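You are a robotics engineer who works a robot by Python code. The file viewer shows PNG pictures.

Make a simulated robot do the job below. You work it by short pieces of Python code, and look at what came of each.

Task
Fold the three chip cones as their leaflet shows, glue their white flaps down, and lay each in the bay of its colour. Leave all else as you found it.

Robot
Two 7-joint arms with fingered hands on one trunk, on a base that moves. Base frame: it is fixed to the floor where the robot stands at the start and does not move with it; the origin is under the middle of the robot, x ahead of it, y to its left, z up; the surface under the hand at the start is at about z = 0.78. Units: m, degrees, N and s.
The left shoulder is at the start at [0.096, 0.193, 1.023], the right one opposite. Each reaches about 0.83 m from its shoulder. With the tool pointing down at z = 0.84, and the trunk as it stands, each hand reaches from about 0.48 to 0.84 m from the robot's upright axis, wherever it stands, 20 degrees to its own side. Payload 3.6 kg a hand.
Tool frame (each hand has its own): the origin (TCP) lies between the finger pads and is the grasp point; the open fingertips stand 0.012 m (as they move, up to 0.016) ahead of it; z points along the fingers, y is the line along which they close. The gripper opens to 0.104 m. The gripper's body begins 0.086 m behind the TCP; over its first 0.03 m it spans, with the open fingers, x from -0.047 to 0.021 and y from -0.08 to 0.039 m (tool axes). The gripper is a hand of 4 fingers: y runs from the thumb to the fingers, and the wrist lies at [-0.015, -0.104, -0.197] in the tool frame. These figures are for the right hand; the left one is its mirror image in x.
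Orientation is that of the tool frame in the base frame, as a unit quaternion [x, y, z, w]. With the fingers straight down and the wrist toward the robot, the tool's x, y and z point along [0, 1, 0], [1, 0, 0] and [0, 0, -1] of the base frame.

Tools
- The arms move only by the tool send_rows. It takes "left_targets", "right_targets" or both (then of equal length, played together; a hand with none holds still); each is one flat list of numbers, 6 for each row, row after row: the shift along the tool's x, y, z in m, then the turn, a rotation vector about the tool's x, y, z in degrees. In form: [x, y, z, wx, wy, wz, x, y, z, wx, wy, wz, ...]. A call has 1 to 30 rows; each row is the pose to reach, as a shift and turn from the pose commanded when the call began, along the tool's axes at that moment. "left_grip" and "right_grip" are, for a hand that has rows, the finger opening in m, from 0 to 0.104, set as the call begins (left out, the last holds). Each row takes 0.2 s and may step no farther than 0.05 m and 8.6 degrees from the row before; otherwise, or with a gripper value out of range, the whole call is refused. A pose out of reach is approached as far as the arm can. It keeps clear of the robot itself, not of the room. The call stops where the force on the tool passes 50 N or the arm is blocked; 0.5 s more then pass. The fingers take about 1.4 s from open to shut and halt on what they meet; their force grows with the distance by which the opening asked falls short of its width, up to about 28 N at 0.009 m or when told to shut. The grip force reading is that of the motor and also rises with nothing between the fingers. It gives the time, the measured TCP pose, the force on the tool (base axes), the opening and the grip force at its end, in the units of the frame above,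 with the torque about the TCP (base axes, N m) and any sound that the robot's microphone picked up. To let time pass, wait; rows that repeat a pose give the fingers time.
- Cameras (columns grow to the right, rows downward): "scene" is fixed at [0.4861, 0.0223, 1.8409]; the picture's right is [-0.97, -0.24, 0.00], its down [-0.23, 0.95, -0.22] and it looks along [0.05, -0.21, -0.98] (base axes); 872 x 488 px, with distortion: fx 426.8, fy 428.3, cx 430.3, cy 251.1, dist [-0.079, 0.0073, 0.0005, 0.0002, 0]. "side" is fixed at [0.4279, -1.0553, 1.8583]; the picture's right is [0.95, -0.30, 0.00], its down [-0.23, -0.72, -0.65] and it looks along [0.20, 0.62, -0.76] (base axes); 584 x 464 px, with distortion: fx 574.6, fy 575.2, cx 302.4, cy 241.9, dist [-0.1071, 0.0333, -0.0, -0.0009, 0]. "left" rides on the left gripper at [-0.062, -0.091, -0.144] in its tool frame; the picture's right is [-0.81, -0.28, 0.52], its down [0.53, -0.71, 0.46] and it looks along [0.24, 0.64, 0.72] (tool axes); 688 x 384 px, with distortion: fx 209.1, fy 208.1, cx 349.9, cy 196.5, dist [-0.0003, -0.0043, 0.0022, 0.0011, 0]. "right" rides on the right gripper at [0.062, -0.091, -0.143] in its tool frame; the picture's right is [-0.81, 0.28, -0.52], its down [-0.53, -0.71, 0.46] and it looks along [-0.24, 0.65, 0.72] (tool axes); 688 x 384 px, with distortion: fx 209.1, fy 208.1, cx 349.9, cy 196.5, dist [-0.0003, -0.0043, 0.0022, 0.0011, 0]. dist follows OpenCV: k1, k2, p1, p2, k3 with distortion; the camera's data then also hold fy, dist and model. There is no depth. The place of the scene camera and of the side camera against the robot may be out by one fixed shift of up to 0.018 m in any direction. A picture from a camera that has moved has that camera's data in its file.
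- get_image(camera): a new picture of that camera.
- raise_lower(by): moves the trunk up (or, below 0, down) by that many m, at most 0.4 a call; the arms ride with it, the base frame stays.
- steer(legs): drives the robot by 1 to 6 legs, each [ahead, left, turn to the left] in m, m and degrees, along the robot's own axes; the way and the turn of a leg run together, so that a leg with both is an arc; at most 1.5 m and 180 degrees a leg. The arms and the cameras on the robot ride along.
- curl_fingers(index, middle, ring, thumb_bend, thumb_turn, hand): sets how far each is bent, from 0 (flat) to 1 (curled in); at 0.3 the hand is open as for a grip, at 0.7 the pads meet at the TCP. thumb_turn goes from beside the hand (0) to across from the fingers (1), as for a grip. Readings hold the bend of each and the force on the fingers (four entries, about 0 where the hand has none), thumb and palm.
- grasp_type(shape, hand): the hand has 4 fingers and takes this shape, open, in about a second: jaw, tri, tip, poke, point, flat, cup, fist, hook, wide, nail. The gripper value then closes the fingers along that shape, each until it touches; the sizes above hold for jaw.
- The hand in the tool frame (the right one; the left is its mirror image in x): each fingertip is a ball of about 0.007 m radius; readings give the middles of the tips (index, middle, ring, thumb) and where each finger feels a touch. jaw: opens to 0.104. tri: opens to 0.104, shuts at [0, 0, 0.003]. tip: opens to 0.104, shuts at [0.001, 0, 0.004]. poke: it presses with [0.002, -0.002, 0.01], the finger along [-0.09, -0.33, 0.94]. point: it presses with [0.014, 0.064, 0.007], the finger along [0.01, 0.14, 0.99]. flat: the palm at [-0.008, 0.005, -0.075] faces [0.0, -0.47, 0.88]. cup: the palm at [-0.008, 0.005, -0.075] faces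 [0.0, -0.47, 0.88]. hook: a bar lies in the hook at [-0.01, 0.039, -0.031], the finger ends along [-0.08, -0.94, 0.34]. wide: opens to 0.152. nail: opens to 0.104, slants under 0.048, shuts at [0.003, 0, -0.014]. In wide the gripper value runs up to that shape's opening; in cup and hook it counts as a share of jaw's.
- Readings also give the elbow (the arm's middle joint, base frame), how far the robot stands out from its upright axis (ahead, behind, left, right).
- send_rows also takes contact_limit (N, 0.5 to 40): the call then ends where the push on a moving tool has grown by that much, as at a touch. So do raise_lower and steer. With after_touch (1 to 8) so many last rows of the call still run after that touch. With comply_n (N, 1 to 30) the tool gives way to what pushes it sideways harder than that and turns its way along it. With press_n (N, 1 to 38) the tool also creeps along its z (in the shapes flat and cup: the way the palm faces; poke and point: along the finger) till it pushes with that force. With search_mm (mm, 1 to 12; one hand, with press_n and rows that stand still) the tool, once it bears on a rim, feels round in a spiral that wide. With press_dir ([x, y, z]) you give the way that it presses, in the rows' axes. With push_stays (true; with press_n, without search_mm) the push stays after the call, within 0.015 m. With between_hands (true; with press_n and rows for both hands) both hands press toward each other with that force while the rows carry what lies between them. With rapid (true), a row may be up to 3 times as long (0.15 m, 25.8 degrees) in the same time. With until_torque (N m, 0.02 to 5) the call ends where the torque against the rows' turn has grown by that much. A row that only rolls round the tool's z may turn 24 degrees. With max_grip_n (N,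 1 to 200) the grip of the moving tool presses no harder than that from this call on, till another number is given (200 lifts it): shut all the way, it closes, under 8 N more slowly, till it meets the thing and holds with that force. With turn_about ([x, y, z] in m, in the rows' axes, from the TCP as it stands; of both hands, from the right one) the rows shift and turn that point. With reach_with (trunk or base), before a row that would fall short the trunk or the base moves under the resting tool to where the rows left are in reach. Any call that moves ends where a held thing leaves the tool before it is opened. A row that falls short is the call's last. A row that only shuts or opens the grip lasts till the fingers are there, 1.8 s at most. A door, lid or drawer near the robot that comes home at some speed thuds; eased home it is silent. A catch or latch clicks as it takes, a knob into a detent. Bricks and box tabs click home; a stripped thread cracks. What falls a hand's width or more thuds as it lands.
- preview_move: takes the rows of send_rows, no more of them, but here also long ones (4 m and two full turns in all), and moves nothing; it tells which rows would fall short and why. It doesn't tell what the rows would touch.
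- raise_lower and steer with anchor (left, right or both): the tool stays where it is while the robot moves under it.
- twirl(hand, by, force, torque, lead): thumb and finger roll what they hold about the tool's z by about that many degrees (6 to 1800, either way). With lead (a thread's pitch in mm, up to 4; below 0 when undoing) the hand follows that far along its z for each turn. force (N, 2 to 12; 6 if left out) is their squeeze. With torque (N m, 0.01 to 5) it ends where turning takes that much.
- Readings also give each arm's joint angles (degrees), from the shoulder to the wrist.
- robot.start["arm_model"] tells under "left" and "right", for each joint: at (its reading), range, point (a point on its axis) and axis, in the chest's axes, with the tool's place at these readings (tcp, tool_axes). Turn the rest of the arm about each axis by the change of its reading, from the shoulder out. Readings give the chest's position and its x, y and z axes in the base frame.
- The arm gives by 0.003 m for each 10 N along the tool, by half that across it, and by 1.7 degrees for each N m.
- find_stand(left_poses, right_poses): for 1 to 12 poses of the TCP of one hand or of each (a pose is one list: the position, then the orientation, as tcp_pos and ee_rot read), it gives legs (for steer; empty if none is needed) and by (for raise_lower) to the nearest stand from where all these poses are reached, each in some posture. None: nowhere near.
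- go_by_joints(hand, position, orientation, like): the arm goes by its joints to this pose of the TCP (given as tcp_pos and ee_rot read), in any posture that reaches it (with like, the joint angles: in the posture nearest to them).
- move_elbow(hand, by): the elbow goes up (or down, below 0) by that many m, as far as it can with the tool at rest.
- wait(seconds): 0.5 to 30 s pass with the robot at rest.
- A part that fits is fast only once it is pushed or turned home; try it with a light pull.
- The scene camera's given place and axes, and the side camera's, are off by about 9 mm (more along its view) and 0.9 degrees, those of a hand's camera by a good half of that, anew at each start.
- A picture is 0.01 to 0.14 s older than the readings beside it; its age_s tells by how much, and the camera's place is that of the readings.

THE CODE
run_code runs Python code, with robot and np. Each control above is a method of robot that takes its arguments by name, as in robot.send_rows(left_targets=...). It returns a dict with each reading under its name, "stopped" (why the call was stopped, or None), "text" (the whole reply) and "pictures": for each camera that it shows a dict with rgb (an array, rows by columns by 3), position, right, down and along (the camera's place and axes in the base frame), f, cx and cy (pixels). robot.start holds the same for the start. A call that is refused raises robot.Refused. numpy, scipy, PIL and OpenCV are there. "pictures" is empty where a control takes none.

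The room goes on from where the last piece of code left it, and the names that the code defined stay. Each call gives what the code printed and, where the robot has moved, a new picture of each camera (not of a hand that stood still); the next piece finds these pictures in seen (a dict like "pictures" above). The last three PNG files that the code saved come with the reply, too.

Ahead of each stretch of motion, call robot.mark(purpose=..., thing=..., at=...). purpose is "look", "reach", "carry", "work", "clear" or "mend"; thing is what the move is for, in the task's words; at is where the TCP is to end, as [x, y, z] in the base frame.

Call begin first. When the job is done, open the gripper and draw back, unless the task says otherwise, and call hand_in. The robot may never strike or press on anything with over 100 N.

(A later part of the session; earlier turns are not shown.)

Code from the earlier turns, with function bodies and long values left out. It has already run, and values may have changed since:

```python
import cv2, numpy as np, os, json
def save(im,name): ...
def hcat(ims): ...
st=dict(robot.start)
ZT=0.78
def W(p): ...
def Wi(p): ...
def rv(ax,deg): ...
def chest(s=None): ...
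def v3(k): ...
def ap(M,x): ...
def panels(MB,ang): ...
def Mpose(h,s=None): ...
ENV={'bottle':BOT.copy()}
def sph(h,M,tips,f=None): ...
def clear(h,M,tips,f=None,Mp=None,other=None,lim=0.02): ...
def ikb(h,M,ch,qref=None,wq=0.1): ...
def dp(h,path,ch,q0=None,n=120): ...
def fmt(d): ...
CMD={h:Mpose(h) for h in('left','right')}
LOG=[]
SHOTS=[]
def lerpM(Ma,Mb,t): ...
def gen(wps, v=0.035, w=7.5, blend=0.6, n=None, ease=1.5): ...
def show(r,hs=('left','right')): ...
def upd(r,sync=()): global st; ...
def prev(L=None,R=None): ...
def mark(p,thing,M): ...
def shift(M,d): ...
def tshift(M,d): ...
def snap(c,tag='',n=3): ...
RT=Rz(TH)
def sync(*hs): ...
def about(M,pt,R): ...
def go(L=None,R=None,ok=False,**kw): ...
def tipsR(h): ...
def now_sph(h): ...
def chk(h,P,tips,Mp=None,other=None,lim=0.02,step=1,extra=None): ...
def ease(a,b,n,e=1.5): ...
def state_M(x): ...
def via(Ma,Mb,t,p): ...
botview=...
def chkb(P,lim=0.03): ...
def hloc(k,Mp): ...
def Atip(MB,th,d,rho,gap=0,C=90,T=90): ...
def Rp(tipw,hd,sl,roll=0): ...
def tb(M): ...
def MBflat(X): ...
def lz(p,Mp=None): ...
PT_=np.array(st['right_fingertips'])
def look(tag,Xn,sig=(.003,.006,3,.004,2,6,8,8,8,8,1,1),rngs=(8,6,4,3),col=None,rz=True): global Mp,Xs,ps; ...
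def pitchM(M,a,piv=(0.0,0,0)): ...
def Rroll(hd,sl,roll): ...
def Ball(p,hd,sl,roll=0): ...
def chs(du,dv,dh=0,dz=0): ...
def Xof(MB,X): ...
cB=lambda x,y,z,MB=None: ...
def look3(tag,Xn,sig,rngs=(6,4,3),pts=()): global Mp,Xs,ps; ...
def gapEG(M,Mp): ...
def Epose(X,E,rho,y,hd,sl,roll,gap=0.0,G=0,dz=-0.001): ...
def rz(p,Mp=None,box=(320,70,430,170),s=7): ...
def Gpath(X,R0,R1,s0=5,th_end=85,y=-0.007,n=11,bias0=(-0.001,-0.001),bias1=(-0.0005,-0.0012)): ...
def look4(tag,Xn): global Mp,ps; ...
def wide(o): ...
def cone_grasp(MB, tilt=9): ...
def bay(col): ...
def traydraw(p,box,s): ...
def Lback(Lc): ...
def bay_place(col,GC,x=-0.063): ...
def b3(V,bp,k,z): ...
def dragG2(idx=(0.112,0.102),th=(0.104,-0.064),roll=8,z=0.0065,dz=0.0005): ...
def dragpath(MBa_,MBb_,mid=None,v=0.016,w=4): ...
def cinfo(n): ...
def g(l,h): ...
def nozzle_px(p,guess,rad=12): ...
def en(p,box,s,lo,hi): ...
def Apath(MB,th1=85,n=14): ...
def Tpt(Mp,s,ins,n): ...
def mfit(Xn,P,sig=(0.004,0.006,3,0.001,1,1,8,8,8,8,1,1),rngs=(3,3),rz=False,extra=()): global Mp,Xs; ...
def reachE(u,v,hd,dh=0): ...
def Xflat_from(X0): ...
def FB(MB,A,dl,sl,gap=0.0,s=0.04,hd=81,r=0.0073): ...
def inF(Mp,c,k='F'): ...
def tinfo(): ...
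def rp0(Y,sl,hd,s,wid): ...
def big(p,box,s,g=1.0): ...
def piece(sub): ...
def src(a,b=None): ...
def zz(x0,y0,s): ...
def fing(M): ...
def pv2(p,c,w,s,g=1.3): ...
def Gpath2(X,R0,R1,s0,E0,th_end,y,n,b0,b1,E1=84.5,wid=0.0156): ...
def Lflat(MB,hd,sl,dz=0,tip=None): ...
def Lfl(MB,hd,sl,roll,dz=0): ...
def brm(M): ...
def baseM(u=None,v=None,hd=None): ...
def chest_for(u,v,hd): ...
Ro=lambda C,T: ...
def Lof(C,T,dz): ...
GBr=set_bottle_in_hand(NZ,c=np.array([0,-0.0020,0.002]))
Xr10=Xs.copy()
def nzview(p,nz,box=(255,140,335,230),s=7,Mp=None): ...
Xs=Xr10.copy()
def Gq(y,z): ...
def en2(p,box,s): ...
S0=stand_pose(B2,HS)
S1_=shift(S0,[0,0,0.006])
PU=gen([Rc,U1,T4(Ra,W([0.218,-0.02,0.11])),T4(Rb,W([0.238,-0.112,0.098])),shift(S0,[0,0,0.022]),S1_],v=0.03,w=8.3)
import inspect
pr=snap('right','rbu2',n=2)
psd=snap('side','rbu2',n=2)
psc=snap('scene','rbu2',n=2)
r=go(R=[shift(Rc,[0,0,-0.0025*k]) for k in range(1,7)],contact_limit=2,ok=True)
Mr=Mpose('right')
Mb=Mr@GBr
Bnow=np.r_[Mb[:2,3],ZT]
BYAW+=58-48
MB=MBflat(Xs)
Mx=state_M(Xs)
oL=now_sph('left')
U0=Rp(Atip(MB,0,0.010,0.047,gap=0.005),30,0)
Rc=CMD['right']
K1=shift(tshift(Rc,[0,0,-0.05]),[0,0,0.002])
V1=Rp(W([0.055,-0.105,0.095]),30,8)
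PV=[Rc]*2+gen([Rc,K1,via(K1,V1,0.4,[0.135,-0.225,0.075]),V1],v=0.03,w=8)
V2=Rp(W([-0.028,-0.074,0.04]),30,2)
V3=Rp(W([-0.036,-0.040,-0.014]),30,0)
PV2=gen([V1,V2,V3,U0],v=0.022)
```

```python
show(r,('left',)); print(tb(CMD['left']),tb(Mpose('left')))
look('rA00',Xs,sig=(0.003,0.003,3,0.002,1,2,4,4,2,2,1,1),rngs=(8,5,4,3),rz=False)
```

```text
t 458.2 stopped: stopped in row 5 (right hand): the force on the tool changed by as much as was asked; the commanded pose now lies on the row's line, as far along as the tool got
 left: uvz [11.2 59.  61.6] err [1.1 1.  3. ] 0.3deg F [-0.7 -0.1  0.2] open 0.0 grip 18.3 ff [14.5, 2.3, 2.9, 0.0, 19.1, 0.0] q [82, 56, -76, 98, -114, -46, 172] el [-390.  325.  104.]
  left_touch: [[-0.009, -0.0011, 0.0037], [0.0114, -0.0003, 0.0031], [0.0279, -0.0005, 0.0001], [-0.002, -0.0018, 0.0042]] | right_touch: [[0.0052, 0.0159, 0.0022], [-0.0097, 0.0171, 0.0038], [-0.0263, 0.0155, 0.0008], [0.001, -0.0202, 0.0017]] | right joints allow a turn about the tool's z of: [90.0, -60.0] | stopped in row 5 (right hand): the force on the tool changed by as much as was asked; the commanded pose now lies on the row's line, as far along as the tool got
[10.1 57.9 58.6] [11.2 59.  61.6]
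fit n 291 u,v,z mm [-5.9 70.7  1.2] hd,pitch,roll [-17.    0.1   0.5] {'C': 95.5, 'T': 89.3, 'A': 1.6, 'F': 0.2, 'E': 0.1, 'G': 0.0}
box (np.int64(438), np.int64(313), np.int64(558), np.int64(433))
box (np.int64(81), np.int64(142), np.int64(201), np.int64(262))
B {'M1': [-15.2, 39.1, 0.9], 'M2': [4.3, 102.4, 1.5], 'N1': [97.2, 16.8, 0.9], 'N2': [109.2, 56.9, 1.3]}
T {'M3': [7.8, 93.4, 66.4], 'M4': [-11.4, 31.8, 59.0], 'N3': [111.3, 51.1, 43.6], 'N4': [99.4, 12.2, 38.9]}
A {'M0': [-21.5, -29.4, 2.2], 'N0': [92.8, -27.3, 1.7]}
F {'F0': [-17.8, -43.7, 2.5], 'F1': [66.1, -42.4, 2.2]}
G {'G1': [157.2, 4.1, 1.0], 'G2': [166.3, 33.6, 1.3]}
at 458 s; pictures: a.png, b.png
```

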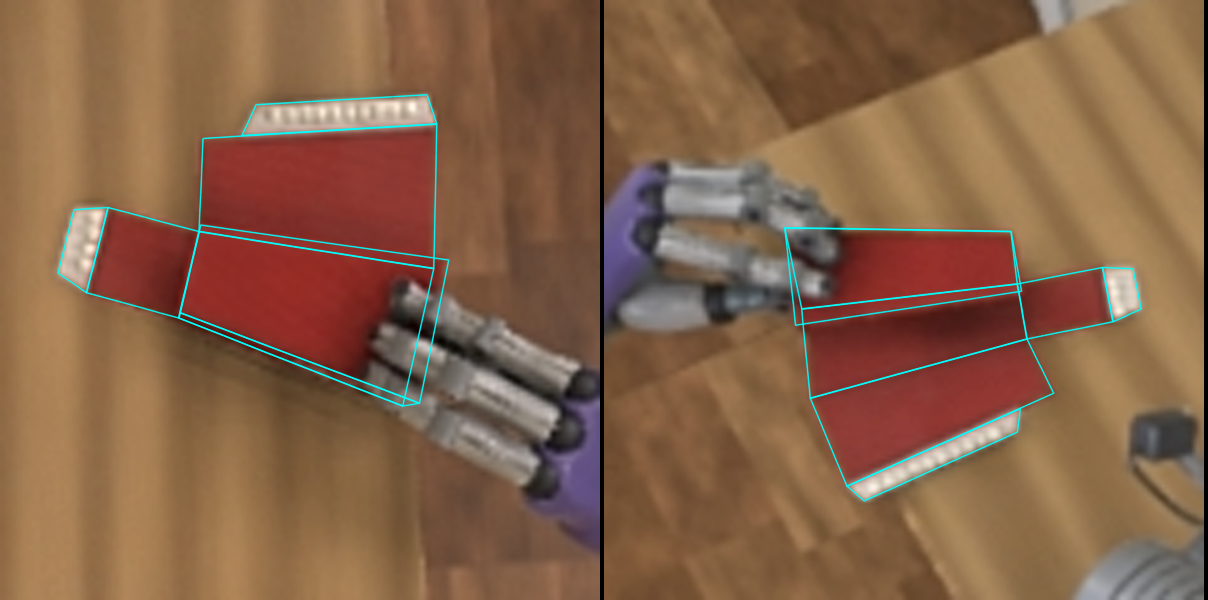

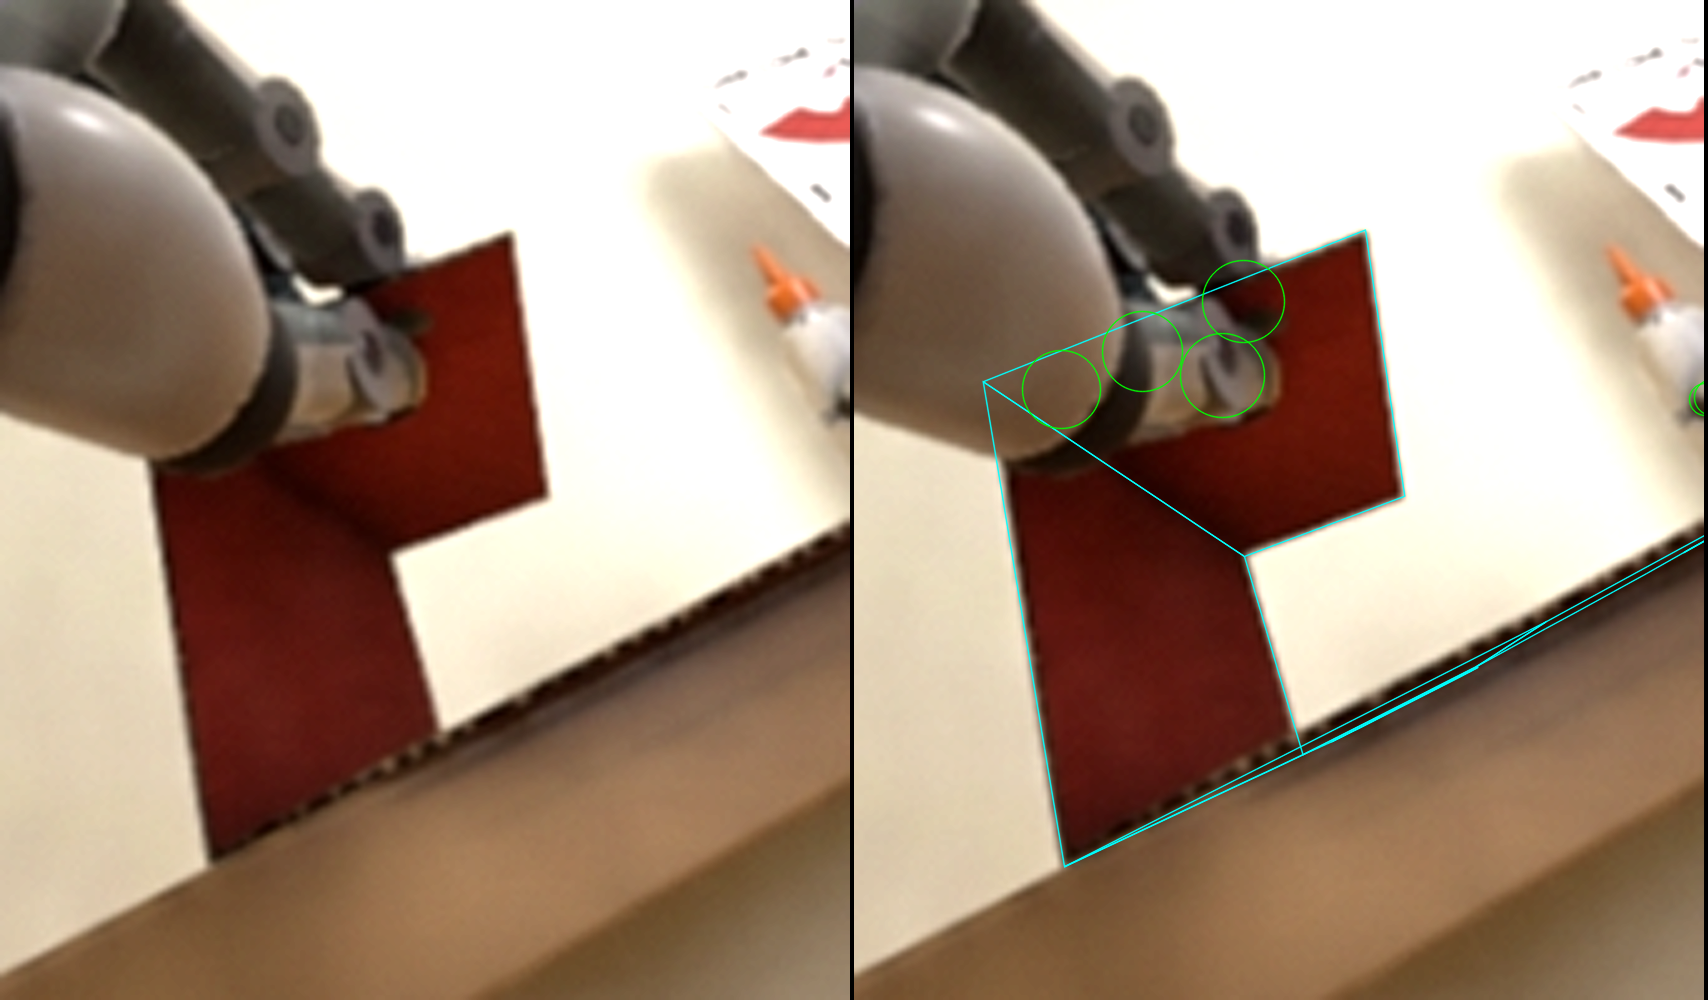

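```python
ids=[i for i,p in enumerate(SHOTS) if p['cam']=='left'][-4:]
print([(i,SHOTS[i]['tag']) for i in ids])
for i in ids: print(i, SHOTS[i].get('position'))
Xr11=Xs.copy(); print(Xr10.round(4)); print(Xr11.round(4))
save(hcat([lz(SHOTS[ids[-2]],state_M(Xr10)),lz(SHOTS[ids[-1]],state_M(Xr10))]),'a.png')
for l in LOG[-14:]:
    print(l['time_s'],tb(Mpose('left',l)),(np.array(l['left_wrist_force'])@RT).round(1),l['left_finger forces'][:5],np.array(l['left_fingertips'])[:,1].round(4))
```

```text
[(392, 'r10'), (396, 'rF'), (400, 'rF2'), (410, 'rA00')]
392 [0.1369 0.0486 0.7766]
396 [0.1369 0.0485 0.7764]
400 [0.1368 0.0486 0.7764]
410 [0.1366 0.0481 0.776 ]
[ -0.0063   0.0688 -15.8202   0.0013   0.1617   0.0262  91.6097  89.3128   1.1526   0.1061  -0.0186   0.0031]
[ -0.0059   0.0707 -17.0166   0.0012   0.054    0.5107  95.5451  89.2913   1.5738   0.1961   0.0675   0.0193]
417.8 [-18.  142.1   0.7] [0.4 0.4 0.3] [12.0, 3.8, 2.2, 0.1, 18.1] [ 0.0042  0.0048  0.0044 -0.0062]
420.8 [-21.1  48.8  94.8] [0.1 1.  0.2] [12.7, 3.7, 1.9, 0.1, 17.6] [ 0.0042  0.0048  0.0044 -0.0062]
423.1 [-25.6  21.8  75.2] [0.5 0.5 2.6] [13.0, 3.5, 2.3, 0.1, 16.4] [ 0.0042  0.0059  0.0055 -0.0047]
426.0 [11.8 47.9 79.6] [ 0.2 -1.  -0.8] [13.7, 2.3, 0.8, 0.0, 17.2] [ 0.0042  0.0054  0.0046 -0.0047]
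427.5 [11.7 48.5 79.7] [-0.2 -0.1  1.2] [13.5, 2.7, 1.2, 0.0, 17.3] [ 0.0042  0.0054  0.0039 -0.0047]
431.8 [ 6.9 43.6 63.9] [-0.2 -0.7  0.6] [13.1, 2.5, 1.4, 0.0, 16.8] [ 0.0042  0.0054  0.0041 -0.0047]
433.2 [ 9.8 49.7 61.1] [-0.7 -0.4  3.3] [12.8, 3.3, 3.5, 0.0, 16.8] [ 0.0042  0.0061  0.004  -0.0049]
434.5 [11.6 58.5 61.4] [ 1.4 -0.8  1.8] [12.4, 3.3, 3.5, 0.0, 16.6] [ 0.0042  0.0061  0.0045 -0.0049]
437.4 [11.4 58.6 61.6] [-0.1  0.1  2.4] [12.6, 2.9, 4.3, 0.1, 16.9] [ 0.0042  0.0061  0.004  -0.0049]
442.7 [11.5 58.4 61.4] [-0.4 -0.4  3.7] [12.4, 2.8, 4.3, 0.1, 16.6] [ 0.0042  0.0061  0.004  -0.0049]
446.8 [11.4 58.6 61.3] [0.1 0.5 2. ] [11.4, 2.8, 4.6, 0.1, 15.6] [ 0.0055  0.0061  0.004  -0.0066]
451.2 [11.3 58.3 61. ] [-0.   0.2  2.5] [12.5, 3.1, 5.1, 0.0, 17.9] [ 0.0038  0.0047  0.0041 -0.0068]
456.7 [11.3 59.2 61.7] [-0.6 -0.9  1.9] [15.4, 2.4, 2.3, 0.0, 18.6] [ 0.0032  0.0047  0.0047 -0.0066]
458.2 [11.2 59.  61.6] [-0.7 -0.1  0.2] [14.5, 2.3, 2.9, 0.0, 19.1] [ 0.0032  0.0047  0.0047 -0.0067]
at 458 s; pictures: a.png
```

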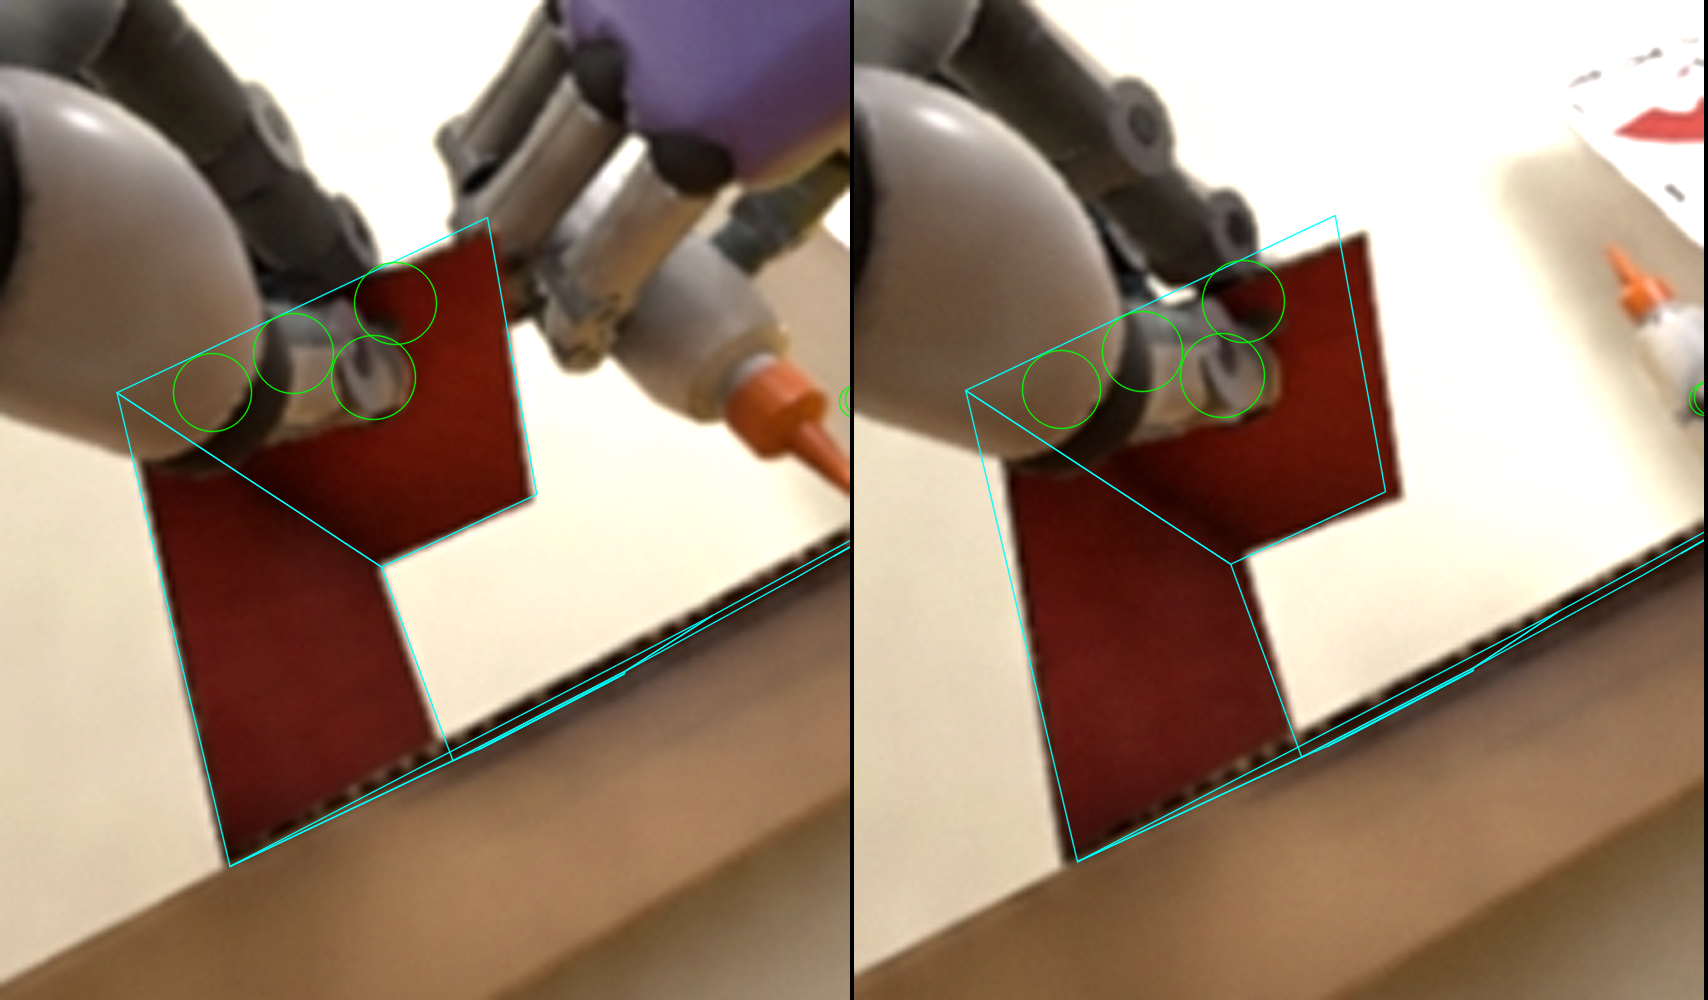

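```python
sync('left')
Mx=state_M(Xs); a_=ap(Mx['B'],v3('M2')); b_=ap(Mx['B'],v3('N2'))
for ang in (-5,5):
    Lq=about(CMD['left'],a_,rv(b_-a_,ang)); print(ang,tb(Lq),tb(CMD['left']))
    q,m=ikb('left',Lq,chest())[:2]; print(np.round(q),m)
print(robot.start['arm_model']['left'][-1] if isinstance(robot.start['arm_model']['left'],list) else robot.start['arm_model']['left'].keys())
print(st.get('left joints allow a turn about the tool\'s z of'), [k for k in st if 'allow' in k])
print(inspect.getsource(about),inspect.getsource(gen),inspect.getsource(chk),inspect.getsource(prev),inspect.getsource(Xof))
```

```text
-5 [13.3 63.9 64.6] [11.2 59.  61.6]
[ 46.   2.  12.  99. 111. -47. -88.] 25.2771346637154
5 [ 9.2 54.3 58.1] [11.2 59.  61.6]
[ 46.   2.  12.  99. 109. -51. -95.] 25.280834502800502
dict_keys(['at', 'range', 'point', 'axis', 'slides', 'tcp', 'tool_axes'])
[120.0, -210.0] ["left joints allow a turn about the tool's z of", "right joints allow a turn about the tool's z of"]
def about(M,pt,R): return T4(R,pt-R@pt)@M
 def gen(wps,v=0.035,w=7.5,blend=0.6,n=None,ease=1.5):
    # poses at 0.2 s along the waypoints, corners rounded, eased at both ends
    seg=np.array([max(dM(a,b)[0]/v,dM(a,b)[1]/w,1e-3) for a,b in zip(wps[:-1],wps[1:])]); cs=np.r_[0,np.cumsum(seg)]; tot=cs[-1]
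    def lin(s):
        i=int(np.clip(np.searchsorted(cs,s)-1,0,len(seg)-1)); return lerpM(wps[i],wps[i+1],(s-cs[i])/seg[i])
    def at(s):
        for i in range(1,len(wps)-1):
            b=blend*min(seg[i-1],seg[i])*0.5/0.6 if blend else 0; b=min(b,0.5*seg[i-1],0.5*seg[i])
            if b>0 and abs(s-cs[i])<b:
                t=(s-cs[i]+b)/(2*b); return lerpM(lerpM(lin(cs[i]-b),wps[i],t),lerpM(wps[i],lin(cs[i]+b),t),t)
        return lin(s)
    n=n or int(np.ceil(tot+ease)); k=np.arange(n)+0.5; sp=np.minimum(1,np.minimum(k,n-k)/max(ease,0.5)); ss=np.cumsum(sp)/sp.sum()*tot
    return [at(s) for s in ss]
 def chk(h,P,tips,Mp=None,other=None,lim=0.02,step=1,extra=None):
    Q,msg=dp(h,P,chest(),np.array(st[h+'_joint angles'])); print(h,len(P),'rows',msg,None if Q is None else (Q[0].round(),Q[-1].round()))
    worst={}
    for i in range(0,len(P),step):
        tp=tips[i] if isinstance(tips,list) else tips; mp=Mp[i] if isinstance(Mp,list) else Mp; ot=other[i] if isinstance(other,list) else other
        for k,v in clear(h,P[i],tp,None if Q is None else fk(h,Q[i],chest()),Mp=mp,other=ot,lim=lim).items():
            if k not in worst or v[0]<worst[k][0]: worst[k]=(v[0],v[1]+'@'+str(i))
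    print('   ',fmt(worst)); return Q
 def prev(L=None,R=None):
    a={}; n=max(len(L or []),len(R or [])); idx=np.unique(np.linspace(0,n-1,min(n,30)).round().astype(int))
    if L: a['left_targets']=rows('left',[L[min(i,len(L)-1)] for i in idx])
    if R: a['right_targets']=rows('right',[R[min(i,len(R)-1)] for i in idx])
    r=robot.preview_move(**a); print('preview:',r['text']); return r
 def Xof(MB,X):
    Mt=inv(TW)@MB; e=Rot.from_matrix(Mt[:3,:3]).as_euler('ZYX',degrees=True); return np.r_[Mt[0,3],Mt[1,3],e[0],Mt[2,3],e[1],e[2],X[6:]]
at 458 s; pictures: none, as the robot has not moved
```

```python
Lq=shift(about(CMD['left'],a_,rv(b_-a_,-5)),[0,0,-0.0012])
print([ (np.round(dp('left',[CMD['left'],Lq],chest(),np.array(st['left_joint angles']))[0],0))])
prev(L=[Lq])
X0=Xs.copy(); X0[3:6]=[0.001,0,0]; X0[6]=91; X0[7]=89.3; MB0=state_M(X0)['B']
ha,hb=ap(MB0,v3('M2')),ap(MB0,v3('N2'))
def lev(be,th,ph=0):
    MBb=about(MB0,ha,rv(hb-ha,-be)); return panels(MBb,dict(C=X0[6]+be,T=X0[7],A=th,F=ph))
print((Wi(ap(lev(30,0)['B'],v3('M1')))*1e3).round(1),(Wi(ap(lev(30,0)['T'],v3('M4')))*1e3).round(1),(Wi(ap(lev(0,0)['T'],v3('M4')))*1e3).round(1))
from scipy.optimize import brentq
def thc(be): return brentq(lambda th: inF(lev(be,th),ap(lev(0,0)['T'],(np.array(v3('M4'))+np.array(v3('N4')))/2),'A')[2]-0.0007,-20,110)
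for be in (44,40,36,32,28,24,20,15,10,0):
    th=thc(be); Mp_=lev(be,th)
    print(be,round(th,1),'F edge',(Wi(hloc('F',Mp_)(0.039,0.0145,0))*1e3).round(1),'F crease',(Wi(hloc('F',Mp_)(0.039,0,0))*1e3).round(1),'ball@8',(Wi(hloc('F',Mp_)(0.036,0.008,-0.0075))*1e3).round(1))
K=[(0,0,'A',0.015,0.047,-0.0105,30,0),(0,8,'A',0.015,0.049,-0.008,31,0),(3,17,'A',0.018,0.053,-0.0077,36,1),(15,18,'A',0.024,0.060,-0.0077,50,4),(28,18,'F',0.030,0.004,-0.0077,65,7),(39.5,19,'F',0.034,0.007,-0.0077,76,9),(33,thc(33),'F',0.037,0.009,-0.0077,80,10),(28,thc(28),'F',0.039,0.0115,-0.0077,81,10)]
WP=[];MPS=[]
for be,th,k,s,rho,n,hd,sl in K:
    Mp_=lev(be,th); WP.append(Rp(hloc(k,Mp_)(s,rho,n),hd,sl)); MPS.append(Mp_)
oLq=sph('left',Lq,tipsR('left'))
for M,Mp_ in zip(WP,MPS): print((Wi(ap(M,PT_[0]))*1e3).round(1),fmt(clear('right',M,PT_,Mp=Mp_,other=oLq,lim=0.02)))
PA=gen(WP,v=0.014,w=5); print(len(PA)); chk('right',PA,PT_,other=oLq);
```

```text
[array([[  88.,   57.,  -84.,   99., -110.,  -49.,  170.],
       [  95.,   57.,  -95.,   99., -103.,  -55.,  172.]])]
preview: every row is in reach
left fingertips at the last pose, as now bent (base frame): [[0.308, 0.054, 0.845], [0.313, 0.075, 0.846], [0.315, 0.092, 0.846], [0.308, 0.063, 0.835]]
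[-11.7  47.2  33.9] [-9.4 36.7 64.6] [-9.4 36.7 64.6]
44 -0.5 F edge [ 31.9 -10.6  89.7] F crease [30.1  0.6 80.6] ball@8 [ 26.2 -10.   81. ]
40 13.1 F edge [34.1 -4.3 95.2] F crease [31.8  5.2 84.5] ball@8 [28.2 -5.3 86.7]
36 25.8 F edge [35.9  2.7 98.3] F crease [33.  10.4 86.4] ball@8 [29.8  0.2 90.3]
32 37.1 F edge [36.9  9.2 99.2] F crease [33.7 15.2 86.5] ball@8 [30.8  5.6 91.7]
28 46.9 F edge [37.3 14.5 98.4] F crease [33.8 19.2 85.1] ball@8 [31.2 10.1 91.3]
24 55.3 F edge [37.1 18.7 96.3] F crease [33.6 22.3 82.7] ball@8 [31.  13.6 89.6]
20 62.6 F edge [36.6 21.7 93.5] F crease [33.  24.5 79.7] ball@8 [30.6 16.2 87.1]
15 70.3 F edge [35.6 24.3 89.4] F crease [32.1 26.3 75.4] ball@8 [29.6 18.4 83.3]
10 77.0 F edge [34.4 25.9 84.8] F crease [31.  27.4 70.8] ball@8 [28.5 19.8 78.9]
0 88.2 F edge [31.7 27.4 75.3] F crease [28.8 28.5 61.1] ball@8 [26.1 21.1 69.4]
[-9.6 -9.9 -9.5] table:3(idx7) A:-1(idx6) F:3(idx5)
[-10.1 -12.5  -0.1] table:3(idx7) A:-3(idx6) F:1(idx5)
[ -7.6 -15.8  15.1] table:10(idx7) A:-2(idx5) F:-2(idx5)
[ -0.4 -17.5  42.6] A:0(idx7) F:1(idx6)
[ 16.8 -13.4  69.6] A:1(idx7) F:0(idx7)
[27.7 -0.3 90.3] A:3(idx7) F:0(idx7)
[31.7  3.5 92. ] A:4(idx7) F:0(idx7)
[34.8  8.3 93.5] A:6(idx7) F:0(idx7)
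14
right 14 rows margin 18 maxstep 10 (array([ 57.,  28., -54., 124.,  -9., -61.,  46.]), array([ 90.,  24., -36.,  85.,  82., -72., -37.]))
    table:3(idx7@0)
at 458 s; pictures: scene, side
```

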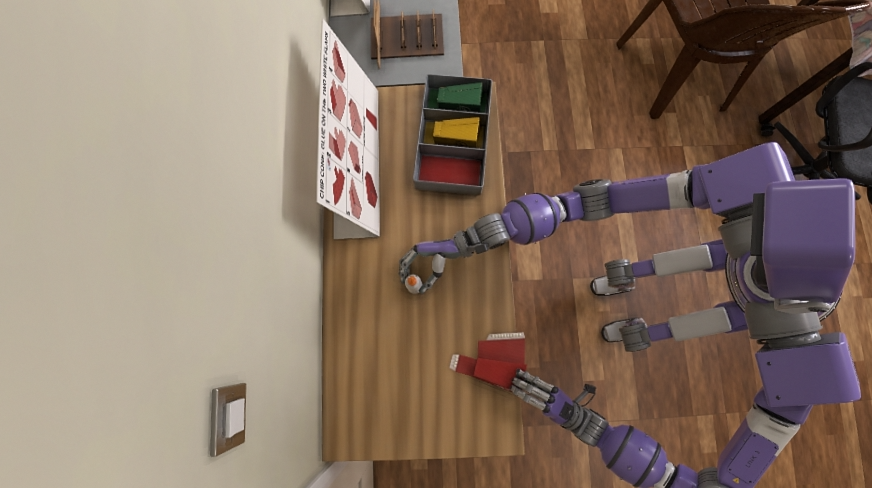

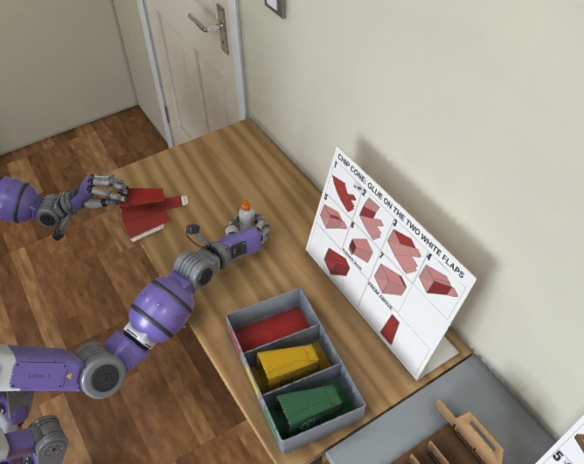

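```python
Lc=CMD['left']; Ldn=shift(Lc,[0,0,-0.0015]); Lq=shift(about(Lc,a_,rv(b_-a_,-4.5)),[0,0,-0.0015])
PL=[lerpM(Lc,Ldn,0.5),Ldn]+[lerpM(Ldn,Lq,t) for t in ease(0,1,8)]
mark('clear','glue bottle',V1)
r=go(L=PL,R=PV,right_grip=0.07)
mark('reach','red chip cone',U0)
r=robot.grasp_type(shape='flat',hand='right'); upd(r)
r=robot.curl_fingers(middle=1.0,ring=1.0,hand='right'); upd(r); print(st['right_bend'],tb(Mpose('right')),tb(CMD['right']),st['right_fingertips'])
Xn=Xs.copy(); Xn[6]=91
look('rA0',Xn,sig=(0.003,0.003,2,0.002,1,2,4,4,2,2,1,1),rngs=(6,4,3),rz=False)
```

```text
t 463.0 stopped: None
 left: uvz [13.8 61.6 62. ] err [ 0.7 -1.8 -0.8] 0.4deg F [ 0.5 -0.4  3. ] open 0.0 grip 18.1 ff [11.6, 4.0, 4.3, 0.0, 16.5, 0.1] q [89, 57, -86, 98, -107, -51, 173] el [-380.  328.  121.]
 right: uvz [ -10.1 -154.5   38.3] err [-0.5  2.1 -0.6] 0.5deg F [-0.4 -0.4 -0.3] open 0.0705 grip 0.0 ff [0.0, 0.1, 0.1, 0.0, 0.0, 0.0] q [80, 45, -46, 128, 30, -69, 42] el [-251. -502.   81.]
  left_touch: [[-0.006, 0.0012, 0.0044], [0.0111, 0.0015, 0.0026], [0.0282, 0.0014, -0.0006], [-0.0001, -0.0002, 0.0027]] | left joints allow a turn about the tool's z of: [120.0, -200.0] | right joints allow a turn about the tool's z of: [60.0, -220.0]
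[0.0, 0.12, 0.16, 0.33, 0.05] [  -9.9 -154.8   38.8] [  -9.6 -156.6   38.9] [[0.012, 0.0969, -0.0241], [-0.011, 0.0885, -0.0049], [-0.0377, 0.0784, -0.0082], [0.0394, 0.057, -0.0469]]
Traceback (most recent call last):
  File "code291", line 9, in <module>
    look('rA0',Xn,sig=(0.003,0.003,2,0.002,1,2,4,4,2,2,1,1),rngs=(6,4,3),rz=False)
    ~~~~^^^^^^^^^^^^^^^^^^^^^^^^^^^^^^^^^^^^^^^^^^^^^^^^^^^^^^^^^^^^^^^^^^^^^^^^^^
  File "code90", line 16, in look
    Xs=fit3(ps,col or COL,Xn,sig,rngs=rngs); Mp=state_M(Xs); draw(rz)
  File "code50", line 22, in fit3
    if len(uv): E.append((pc,k,a,b,ray(pc,uv)))
                                   ~~~^^^^^^^
  File "code2", line 25, in ray
    n=cv2.undistortPointsIter(uv,K(p),np.array(p['dist']),None,None,(3,50,1e-9)).reshape(-1,2)
                                 ~^^^
TypeError: 'list' object is not callable
at 465 s; pictures: scene, right, left, side
```

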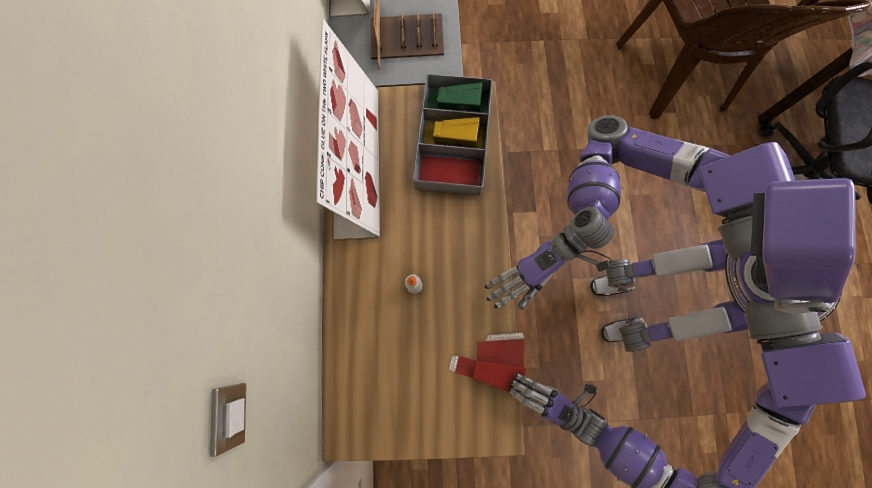

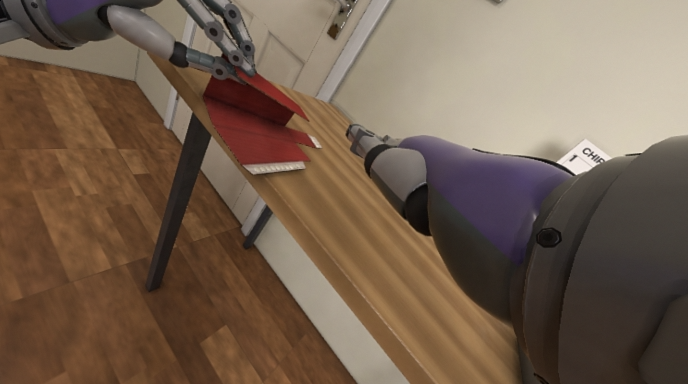

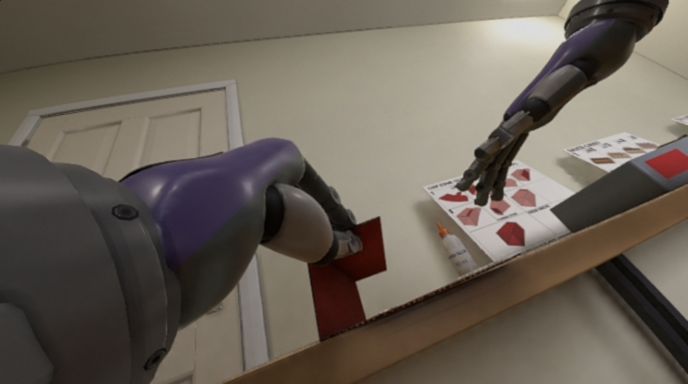

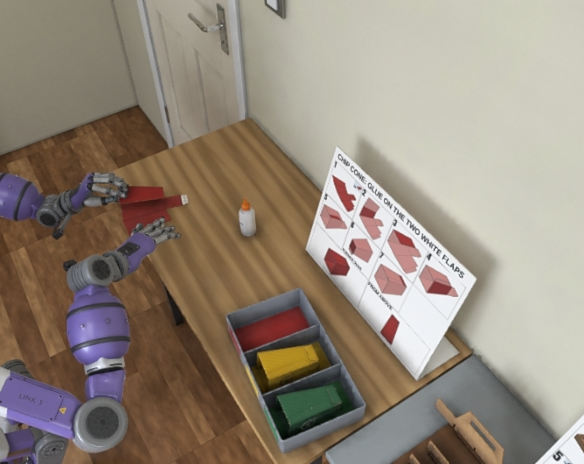

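```python
def K(p): return np.array([[p['f'],0,p['cx']],[0,p['fy'],p['cy']],[0,0,1.]])
Xn=Xr11.copy(); Xn[6]=91
look('rA0',Xn,sig=(0.003,0.003,2,0.002,1,2,4,4,2,2,1,1),rngs=(6,4,3),rz=False)
for l in LOG[-3:]: print(l['time_s'],l['right_bend'])
```

```text
fit n 428 u,v,z mm [-4.6 71.2  0.1] hd,pitch,roll [-16.2  -0.1  -0.3] {'C': 92.3, 'T': 88.4, 'A': 2.1, 'F': 0.7, 'E': 0.3, 'G': 0.0}
box (np.int64(437), np.int64(314), np.int64(557), np.int64(434))
box (np.int64(82), np.int64(141), np.int64(202), np.int64(261))
B {'M1': [-13.5, 39.5, 0.2], 'M2': [5.1, 103.0, -0.1], 'N1': [99.2, 18.7, 0.5], 'N2': [110.6, 59.0, 0.3]}
T {'M3': [10.2, 98.4, 65.2], 'M4': [-8.1, 36.2, 63.4], 'N3': [113.8, 56.1, 42.8], 'N4': [102.4, 16.7, 41.6]}
A {'M0': [-18.9, -29.1, 3.1], 'N0': [95.4, -25.4, 2.3]}
F {'F0': [-15.0, -43.2, 3.8], 'F1': [68.8, -40.8, 3.3]}
G {'G1': [159.4, 6.8, 1.0], 'G2': [168.0, 36.5, 0.8]}
463.0 [0.43, 0.43, 0.43, 0.43, 0.99]
463.9 [0.02, 0.04, 0.06, 0.34, 0.2]
465.2 [0.0, 0.12, 0.16, 0.33, 0.05]
at 465 s; pictures: a.png, b.png
```

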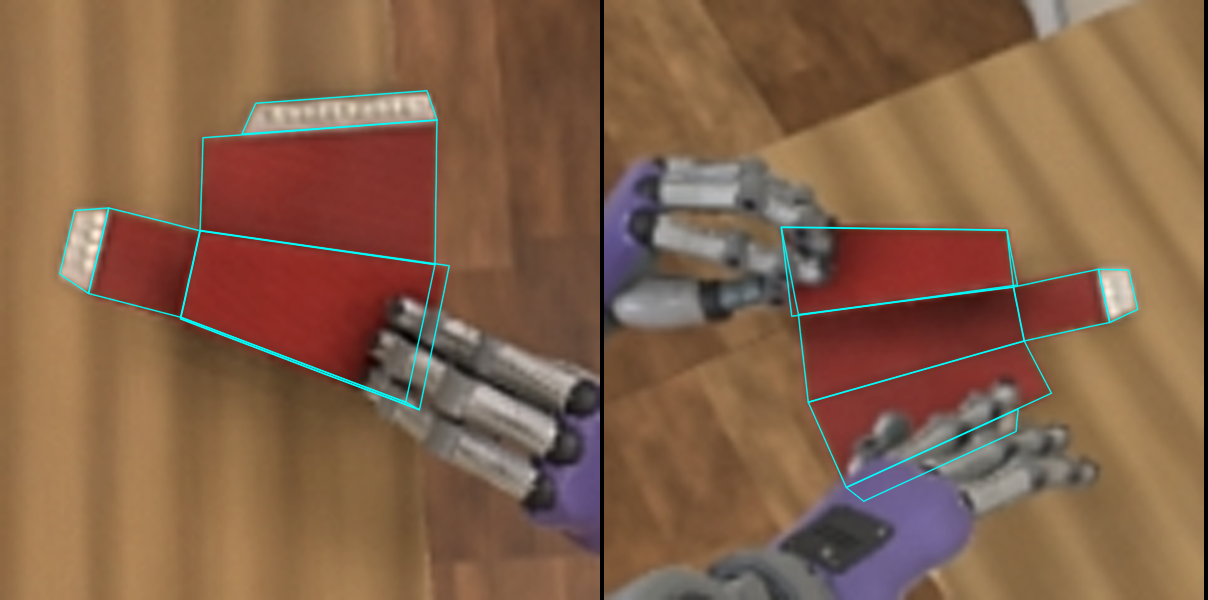

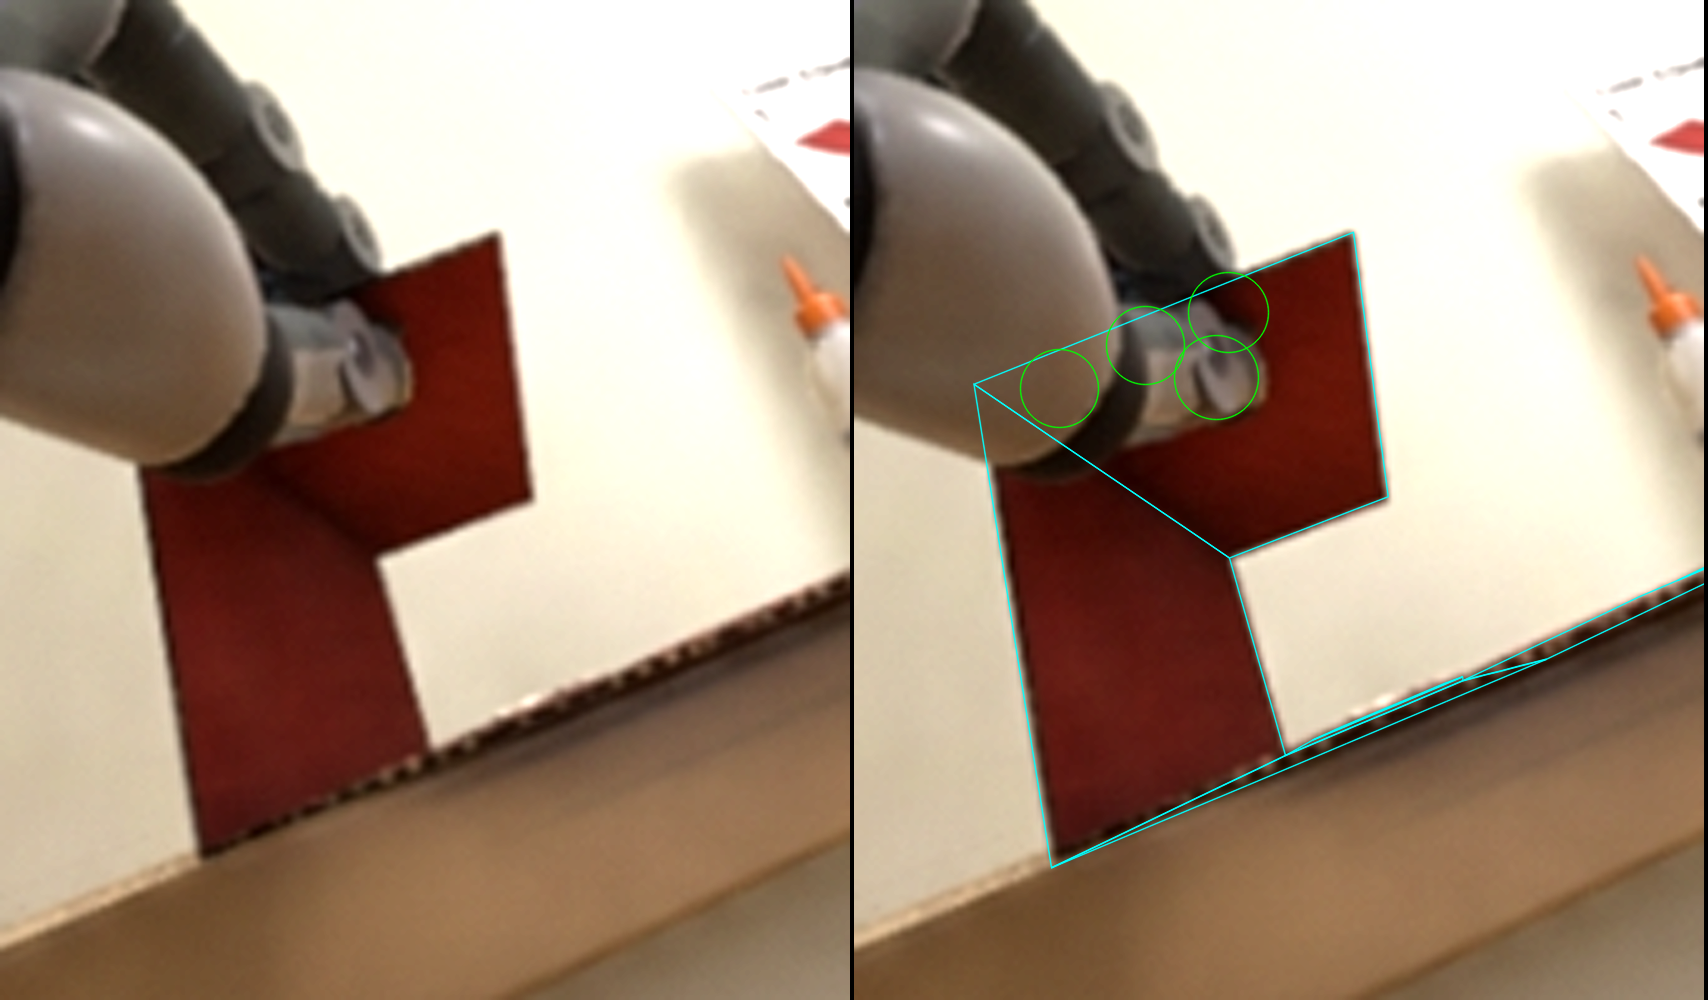

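```python
for i,l in enumerate(LOG):
    if l.get('right_shape')=='flat' and (i>0 and LOG[i-1].get('right_shape')!='flat'):
        for m in LOG[i:i+5]: print(m['time_s'],m['right_bend'],np.array(m['right_fingertips'])[1])
        print()
Xr12=Xs.copy()
X0=Xs.copy(); X0[3:6]=[0.001,0,0]; X0[6]=92; X0[7]=88.5; MB0=state_M(X0)['B']
ha,hb=ap(MB0,v3('M2')),ap(MB0,v3('N2')); Mx=state_M(X0); oL=now_sph('left')
U0=Rp(Atip(MB0,0,0.0075,0.047,gap=0.005),30,0); print((Wi(ap(U0,PT_[0]))*1e3).round(1))
V2=Rp(W([-0.028,-0.074,0.04]),30,2); V3=Rp(W([-0.036,-0.040,-0.014]),30,0)
PV2=gen([CMD['right'],V2,V3,U0],v=0.022)
tnow=np.array(st['right_fingertips'])
for m in PV2: print((Wi(ap(m,PT_[0]))*1e3).round(0),fmt(clear('right',m,tnow,Mp=Mx,other=oL,lim=0.02)),'|',fmt(clear('right',m,PT_,Mp=Mx,other=oL,lim=0.02)))
KA=[(0,0,'A',0.0125,0.047,-0.0105,30,0),(0,8,'A',0.0135,0.049,-0.008,31,0),(3,17,'A',0.017,0.053,-0.0077,36,1),(15,18,'A',0.024,0.060,-0.0077,50,4),(28,18,'F',0.030,0.002,-0.0077,65,7),(39.5,19,'F',0.034,0.005,-0.0077,76,9),(33,thc(33),'F',0.037,0.007,-0.0077,80,10),(29,thc(29),'F',0.039,0.0085,-0.0077,81,10)]
WP=[];MPS=[]
for be,th,k,s,rho,n,hd,sl in KA:
    Mp_=lev(be,th); WP.append(Rp(hloc(k,Mp_)(s,rho,n),hd,sl)); MPS.append(Mp_)
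for M,Mp_ in zip(WP,MPS): print((Wi(ap(M,PT_[0]))*1e3).round(1),fmt(clear('right',M,PT_,Mp=Mp_,other=oL,lim=0.02)))
```

```text
122.4 [0.05, 0.03, 0.06, 0.34, 0.22] [-0.0112  0.103  -0.0162]
123.7 [0.01, 0.39, 0.46, 0.34, 0.11] [-0.0106  0.0459  0.0089]
126.2 [0.01, 0.92, 0.92, 0.34, 0.15] [-0.0104 -0.0182 -0.0425]
127.9 [0.01, 1.0, 1.0, 0.33, 0.19] [-0.0102 -0.007  -0.058 ]
129.0 [0.01, 1.0, 1.0, 0.33, 0.17] [-0.0102 -0.007  -0.058 ]

278.4 [0.01, 0.05, 0.05, 0.33, 0.16] [-0.0105  0.0997 -0.0124]
279.7 [0.0, 0.12, 0.15, 0.73, 0.06] [-0.0105  0.0876 -0.0034]
281.0 [0.0, 0.24, 0.3, 0.73, 0.15] [-0.011   0.068   0.0069]
283.9 [0.0, 0.89, 0.92, 0.34, 0.21] [-0.0102 -0.0202 -0.0363]
285.2 [0.0, 0.97, 1.0, 0.33, 0.25] [-0.0102 -0.0105 -0.0533]

463.9 [0.02, 0.04, 0.06, 0.34, 0.2] [-0.0111  0.1007 -0.0144]
465.2 [0.0, 0.12, 0.16, 0.33, 0.05] [-0.011   0.0885 -0.0049]

[ -9.7  -9.  -12.5]
[  50. -103.   92.]  | 
[ 34. -97.  81.]  | 
[ 18. -91.  71.]  | 
[  3. -85.  60.]  | 
[-12. -79.  50.]  | 
[-23. -72.  37.] table:8(ring7) | 
[-30. -63.  23.] table:5(ring7) | 
[-33. -53.   7.] table:8(ring7) A:20(idx7) F:12(idx7) | F:13(idx7)
[-33. -42.  -7.] table:8(ring7) A:14(idx7) F:12(idx7) | A:15(idx7) F:13(idx7)
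[-27. -29. -13.] table:1(ring7) A:10(idx7) F:10(idx7) | table:20(idx7) A:11(idx7) F:11(idx7)
[-14. -14. -13.] table:-11(ring7) A:5(idx6) F:8(idx5) | table:7(idx7) A:5(idx6) F:8(idx5)
[-10.  -9. -12.] table:-16(ring7) A:4(idx5) F:7(idx5) | table:3(idx7) A:4(idx6) F:7(idx5)
[-9.7 -9.  -9.5] table:3(idx7) A:-1(idx6) F:5(idx5)
[ -9.2 -11.8  -0.1] table:2(idx7) A:-3(idx6) F:2(idx5)
[ -6.2 -15.1  15.1] table:9(idx7) A:-1(idx6) F:-1(idx5)
[  2.  -16.9  42.6] A:0(idx7) F:1(idx6)
[ 18.9 -11.1  68.3] A:0(idx7) F:0(idx7)
[29.5  1.8 88.7] A:2(idx7) F:0(idx7)
[32.8  3.4 89. ] A:3(idx7) F:0(idx7)
[35.5  7.2 90. ] A:4(idx7) F:0(idx7)
at 465 s; pictures: none, as the robot has not moved
```

```python
t39=[np.array(l['right_fingertips']) for l in LOG if abs(l['time_s']-123.7)<0.06][0]
t24=[np.array(l['right_fingertips']) for l in LOG if abs(l['time_s']-281.0)<0.06][0]; t24[3]=t39[3]
t70=t39.copy(); t70[1]=[-0.0105,-0.002,-0.006]; t70[2]=[-0.027,-0.004,-0.010]
V2=Rp(W([-0.036,-0.070,0.048]),30,2); V3=Rp(W([-0.042,-0.040,-0.013]),30,0)
PV2=gen([CMD['right'],V2,V3,U0],v=0.021)
for m in PV2: print((Wi(ap(m,PT_[0]))*1e3).round(0),' | '.join(fmt(clear('right',m,t_,Mp=Mx,other=oL,lim=0.015)) for t_ in (t24,t39,t70,PT_)))
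chk('right',PV2,PT_,Mp=Mx,other=oL);
```

```text
[  50. -103.   92.]  |  |  | 
[ 34. -97.  84.]  |  |  | 
[ 18. -91.  76.]  |  |  | 
[  1. -84.  67.]  |  |  | 
[-14. -78.  59.]  |  |  | 
[-26. -71.  48.]  |  |  | 
[-34. -64.  35.]  |  |  | 
[-39. -56.  20.]  |  |  | 
[-40. -48.   4.]  |  |  | 
[-38. -39.  -8.] F:15(idx7) |  |  | 
[-28. -27. -13.] A:10(idx7) F:10(idx7) | A:11(idx7) F:11(idx7) | A:11(idx7) F:11(idx7) | A:11(idx7) F:11(idx7)
[-14. -13. -13.] table:2(ring7) A:4(idx6) F:7(idx5) | table:7(idx7) A:5(idx6) F:8(idx5) | table:7(idx7) A:5(idx6) F:8(idx5) | table:7(idx7) A:5(idx6) F:8(idx5)
[-10.  -9. -12.] table:-3(ring7) A:3(idx6) F:6(idx5) | table:3(idx7) A:3(idx6) F:7(idx5) | table:3(idx7) A:3(idx6) F:7(idx5) | table:3(idx7) A:4(idx6) F:7(idx5)
right 13 rows margin 5 maxstep 5 (array([ 80.,  46., -47., 129.,  30., -70.,  43.]), array([ 59.,  28., -56., 123., -11., -61.,  49.]))
    F:7(idx5@12) A:4(idx6@12) table:3(idx7@12)
at 465 s; pictures: none, as the robot has not moved
```

```python
mark('reach','red chip cone',U0)
r=go(R=PV2,max_grip_n=200); show(r,('left',)); tinfo(); print(st['right_bend'])
look('rA1',Xs,sig=(0.002,0.002,1.5,0.002,1,2,3,3,2,2,1,1),rngs=(4,3),rz=False)
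```

```text
t 468.3 stopped: None
 right: uvz [-67.1 -53.1 -80.4] err [-0.3  3.2 -0.9] 0.2deg F [ 1.  -0.4 -0.2] open 0.0389 grip 0.0 ff [0.1, 0.0, 0.1, 0.0, 0.0, 0.0] q [62, 29, -60, 122, -11, -61, 53] el [-304. -430.  -11.]
  left_touch: [[-0.0055, 0.0002, 0.0047], [0.0107, 0.0005, 0.0029], [0.0277, 0.0008, -0.0002], [0.0005, -0.0005, 0.0026]] | right joints allow a turn about the tool's z of: [100.0, -70.0]
t 468.3 stopped: None
 left: uvz [13.7 61.6 61.9] err [ 0.6 -1.8 -0.9] 0.4deg F [ 0.8 -0.   3.6] open 0.0 grip 17.5 ff [12.4, 3.1, 4.2, 0.0, 16.5, 0.0] q [89, 57, -86, 98, -107, -51, 173] el [-380.  328.  121.]
  left_touch: [[-0.0055, 0.0002, 0.0047], [0.0107, 0.0005, 0.0029], [0.0277, 0.0008, -0.0002], [0.0005, -0.0005, 0.0026]] | right joints allow a turn about the tool's z of: [100.0, -70.0]
ball [ -8.9  -5.7 -13.5] tip [ 0.012   0.0969 -0.0241] ff 0.1 no touch reading
[0.0, 0.89, 0.91, 0.33, 0.14]
fit n 402 u,v,z mm [-4.8 71.1  0.3] hd,pitch,roll [-15.8   0.1  -0.9] {'C': 92.7, 'T': 88.8, 'A': 1.2, 'F': 0.6, 'E': 0.4, 'G': 0.1}
box (np.int64(437), np.int64(314), np.int64(557), np.int64(434))
box (np.int64(82), np.int64(141), np.int64(202), np.int64(261))
B {'M1': [-13.5, 39.3, 0.9], 'M2': [4.7, 103.0, -0.2], 'N1': [99.3, 19.3, 0.4], 'N2': [110.5, 59.7, -0.2]}
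T {'M3': [10.1, 98.6, 65.0], 'M4': [-7.9, 36.2, 63.0], 'N3': [113.9, 56.9, 42.2], 'N4': [102.7, 17.5, 40.9]}
A {'M0': [-18.4, -29.3, 3.4], 'N0': [95.9, -24.9, 2.1]}
F {'F0': [-14.4, -43.4, 4.0], 'F1': [69.4, -40.5, 3.0]}
G {'G1': [159.6, 7.8, 0.7], 'G2': [168.0, 37.6, 0.2]}
at 468 s; pictures: scene, right, side, a.png, b.png
```

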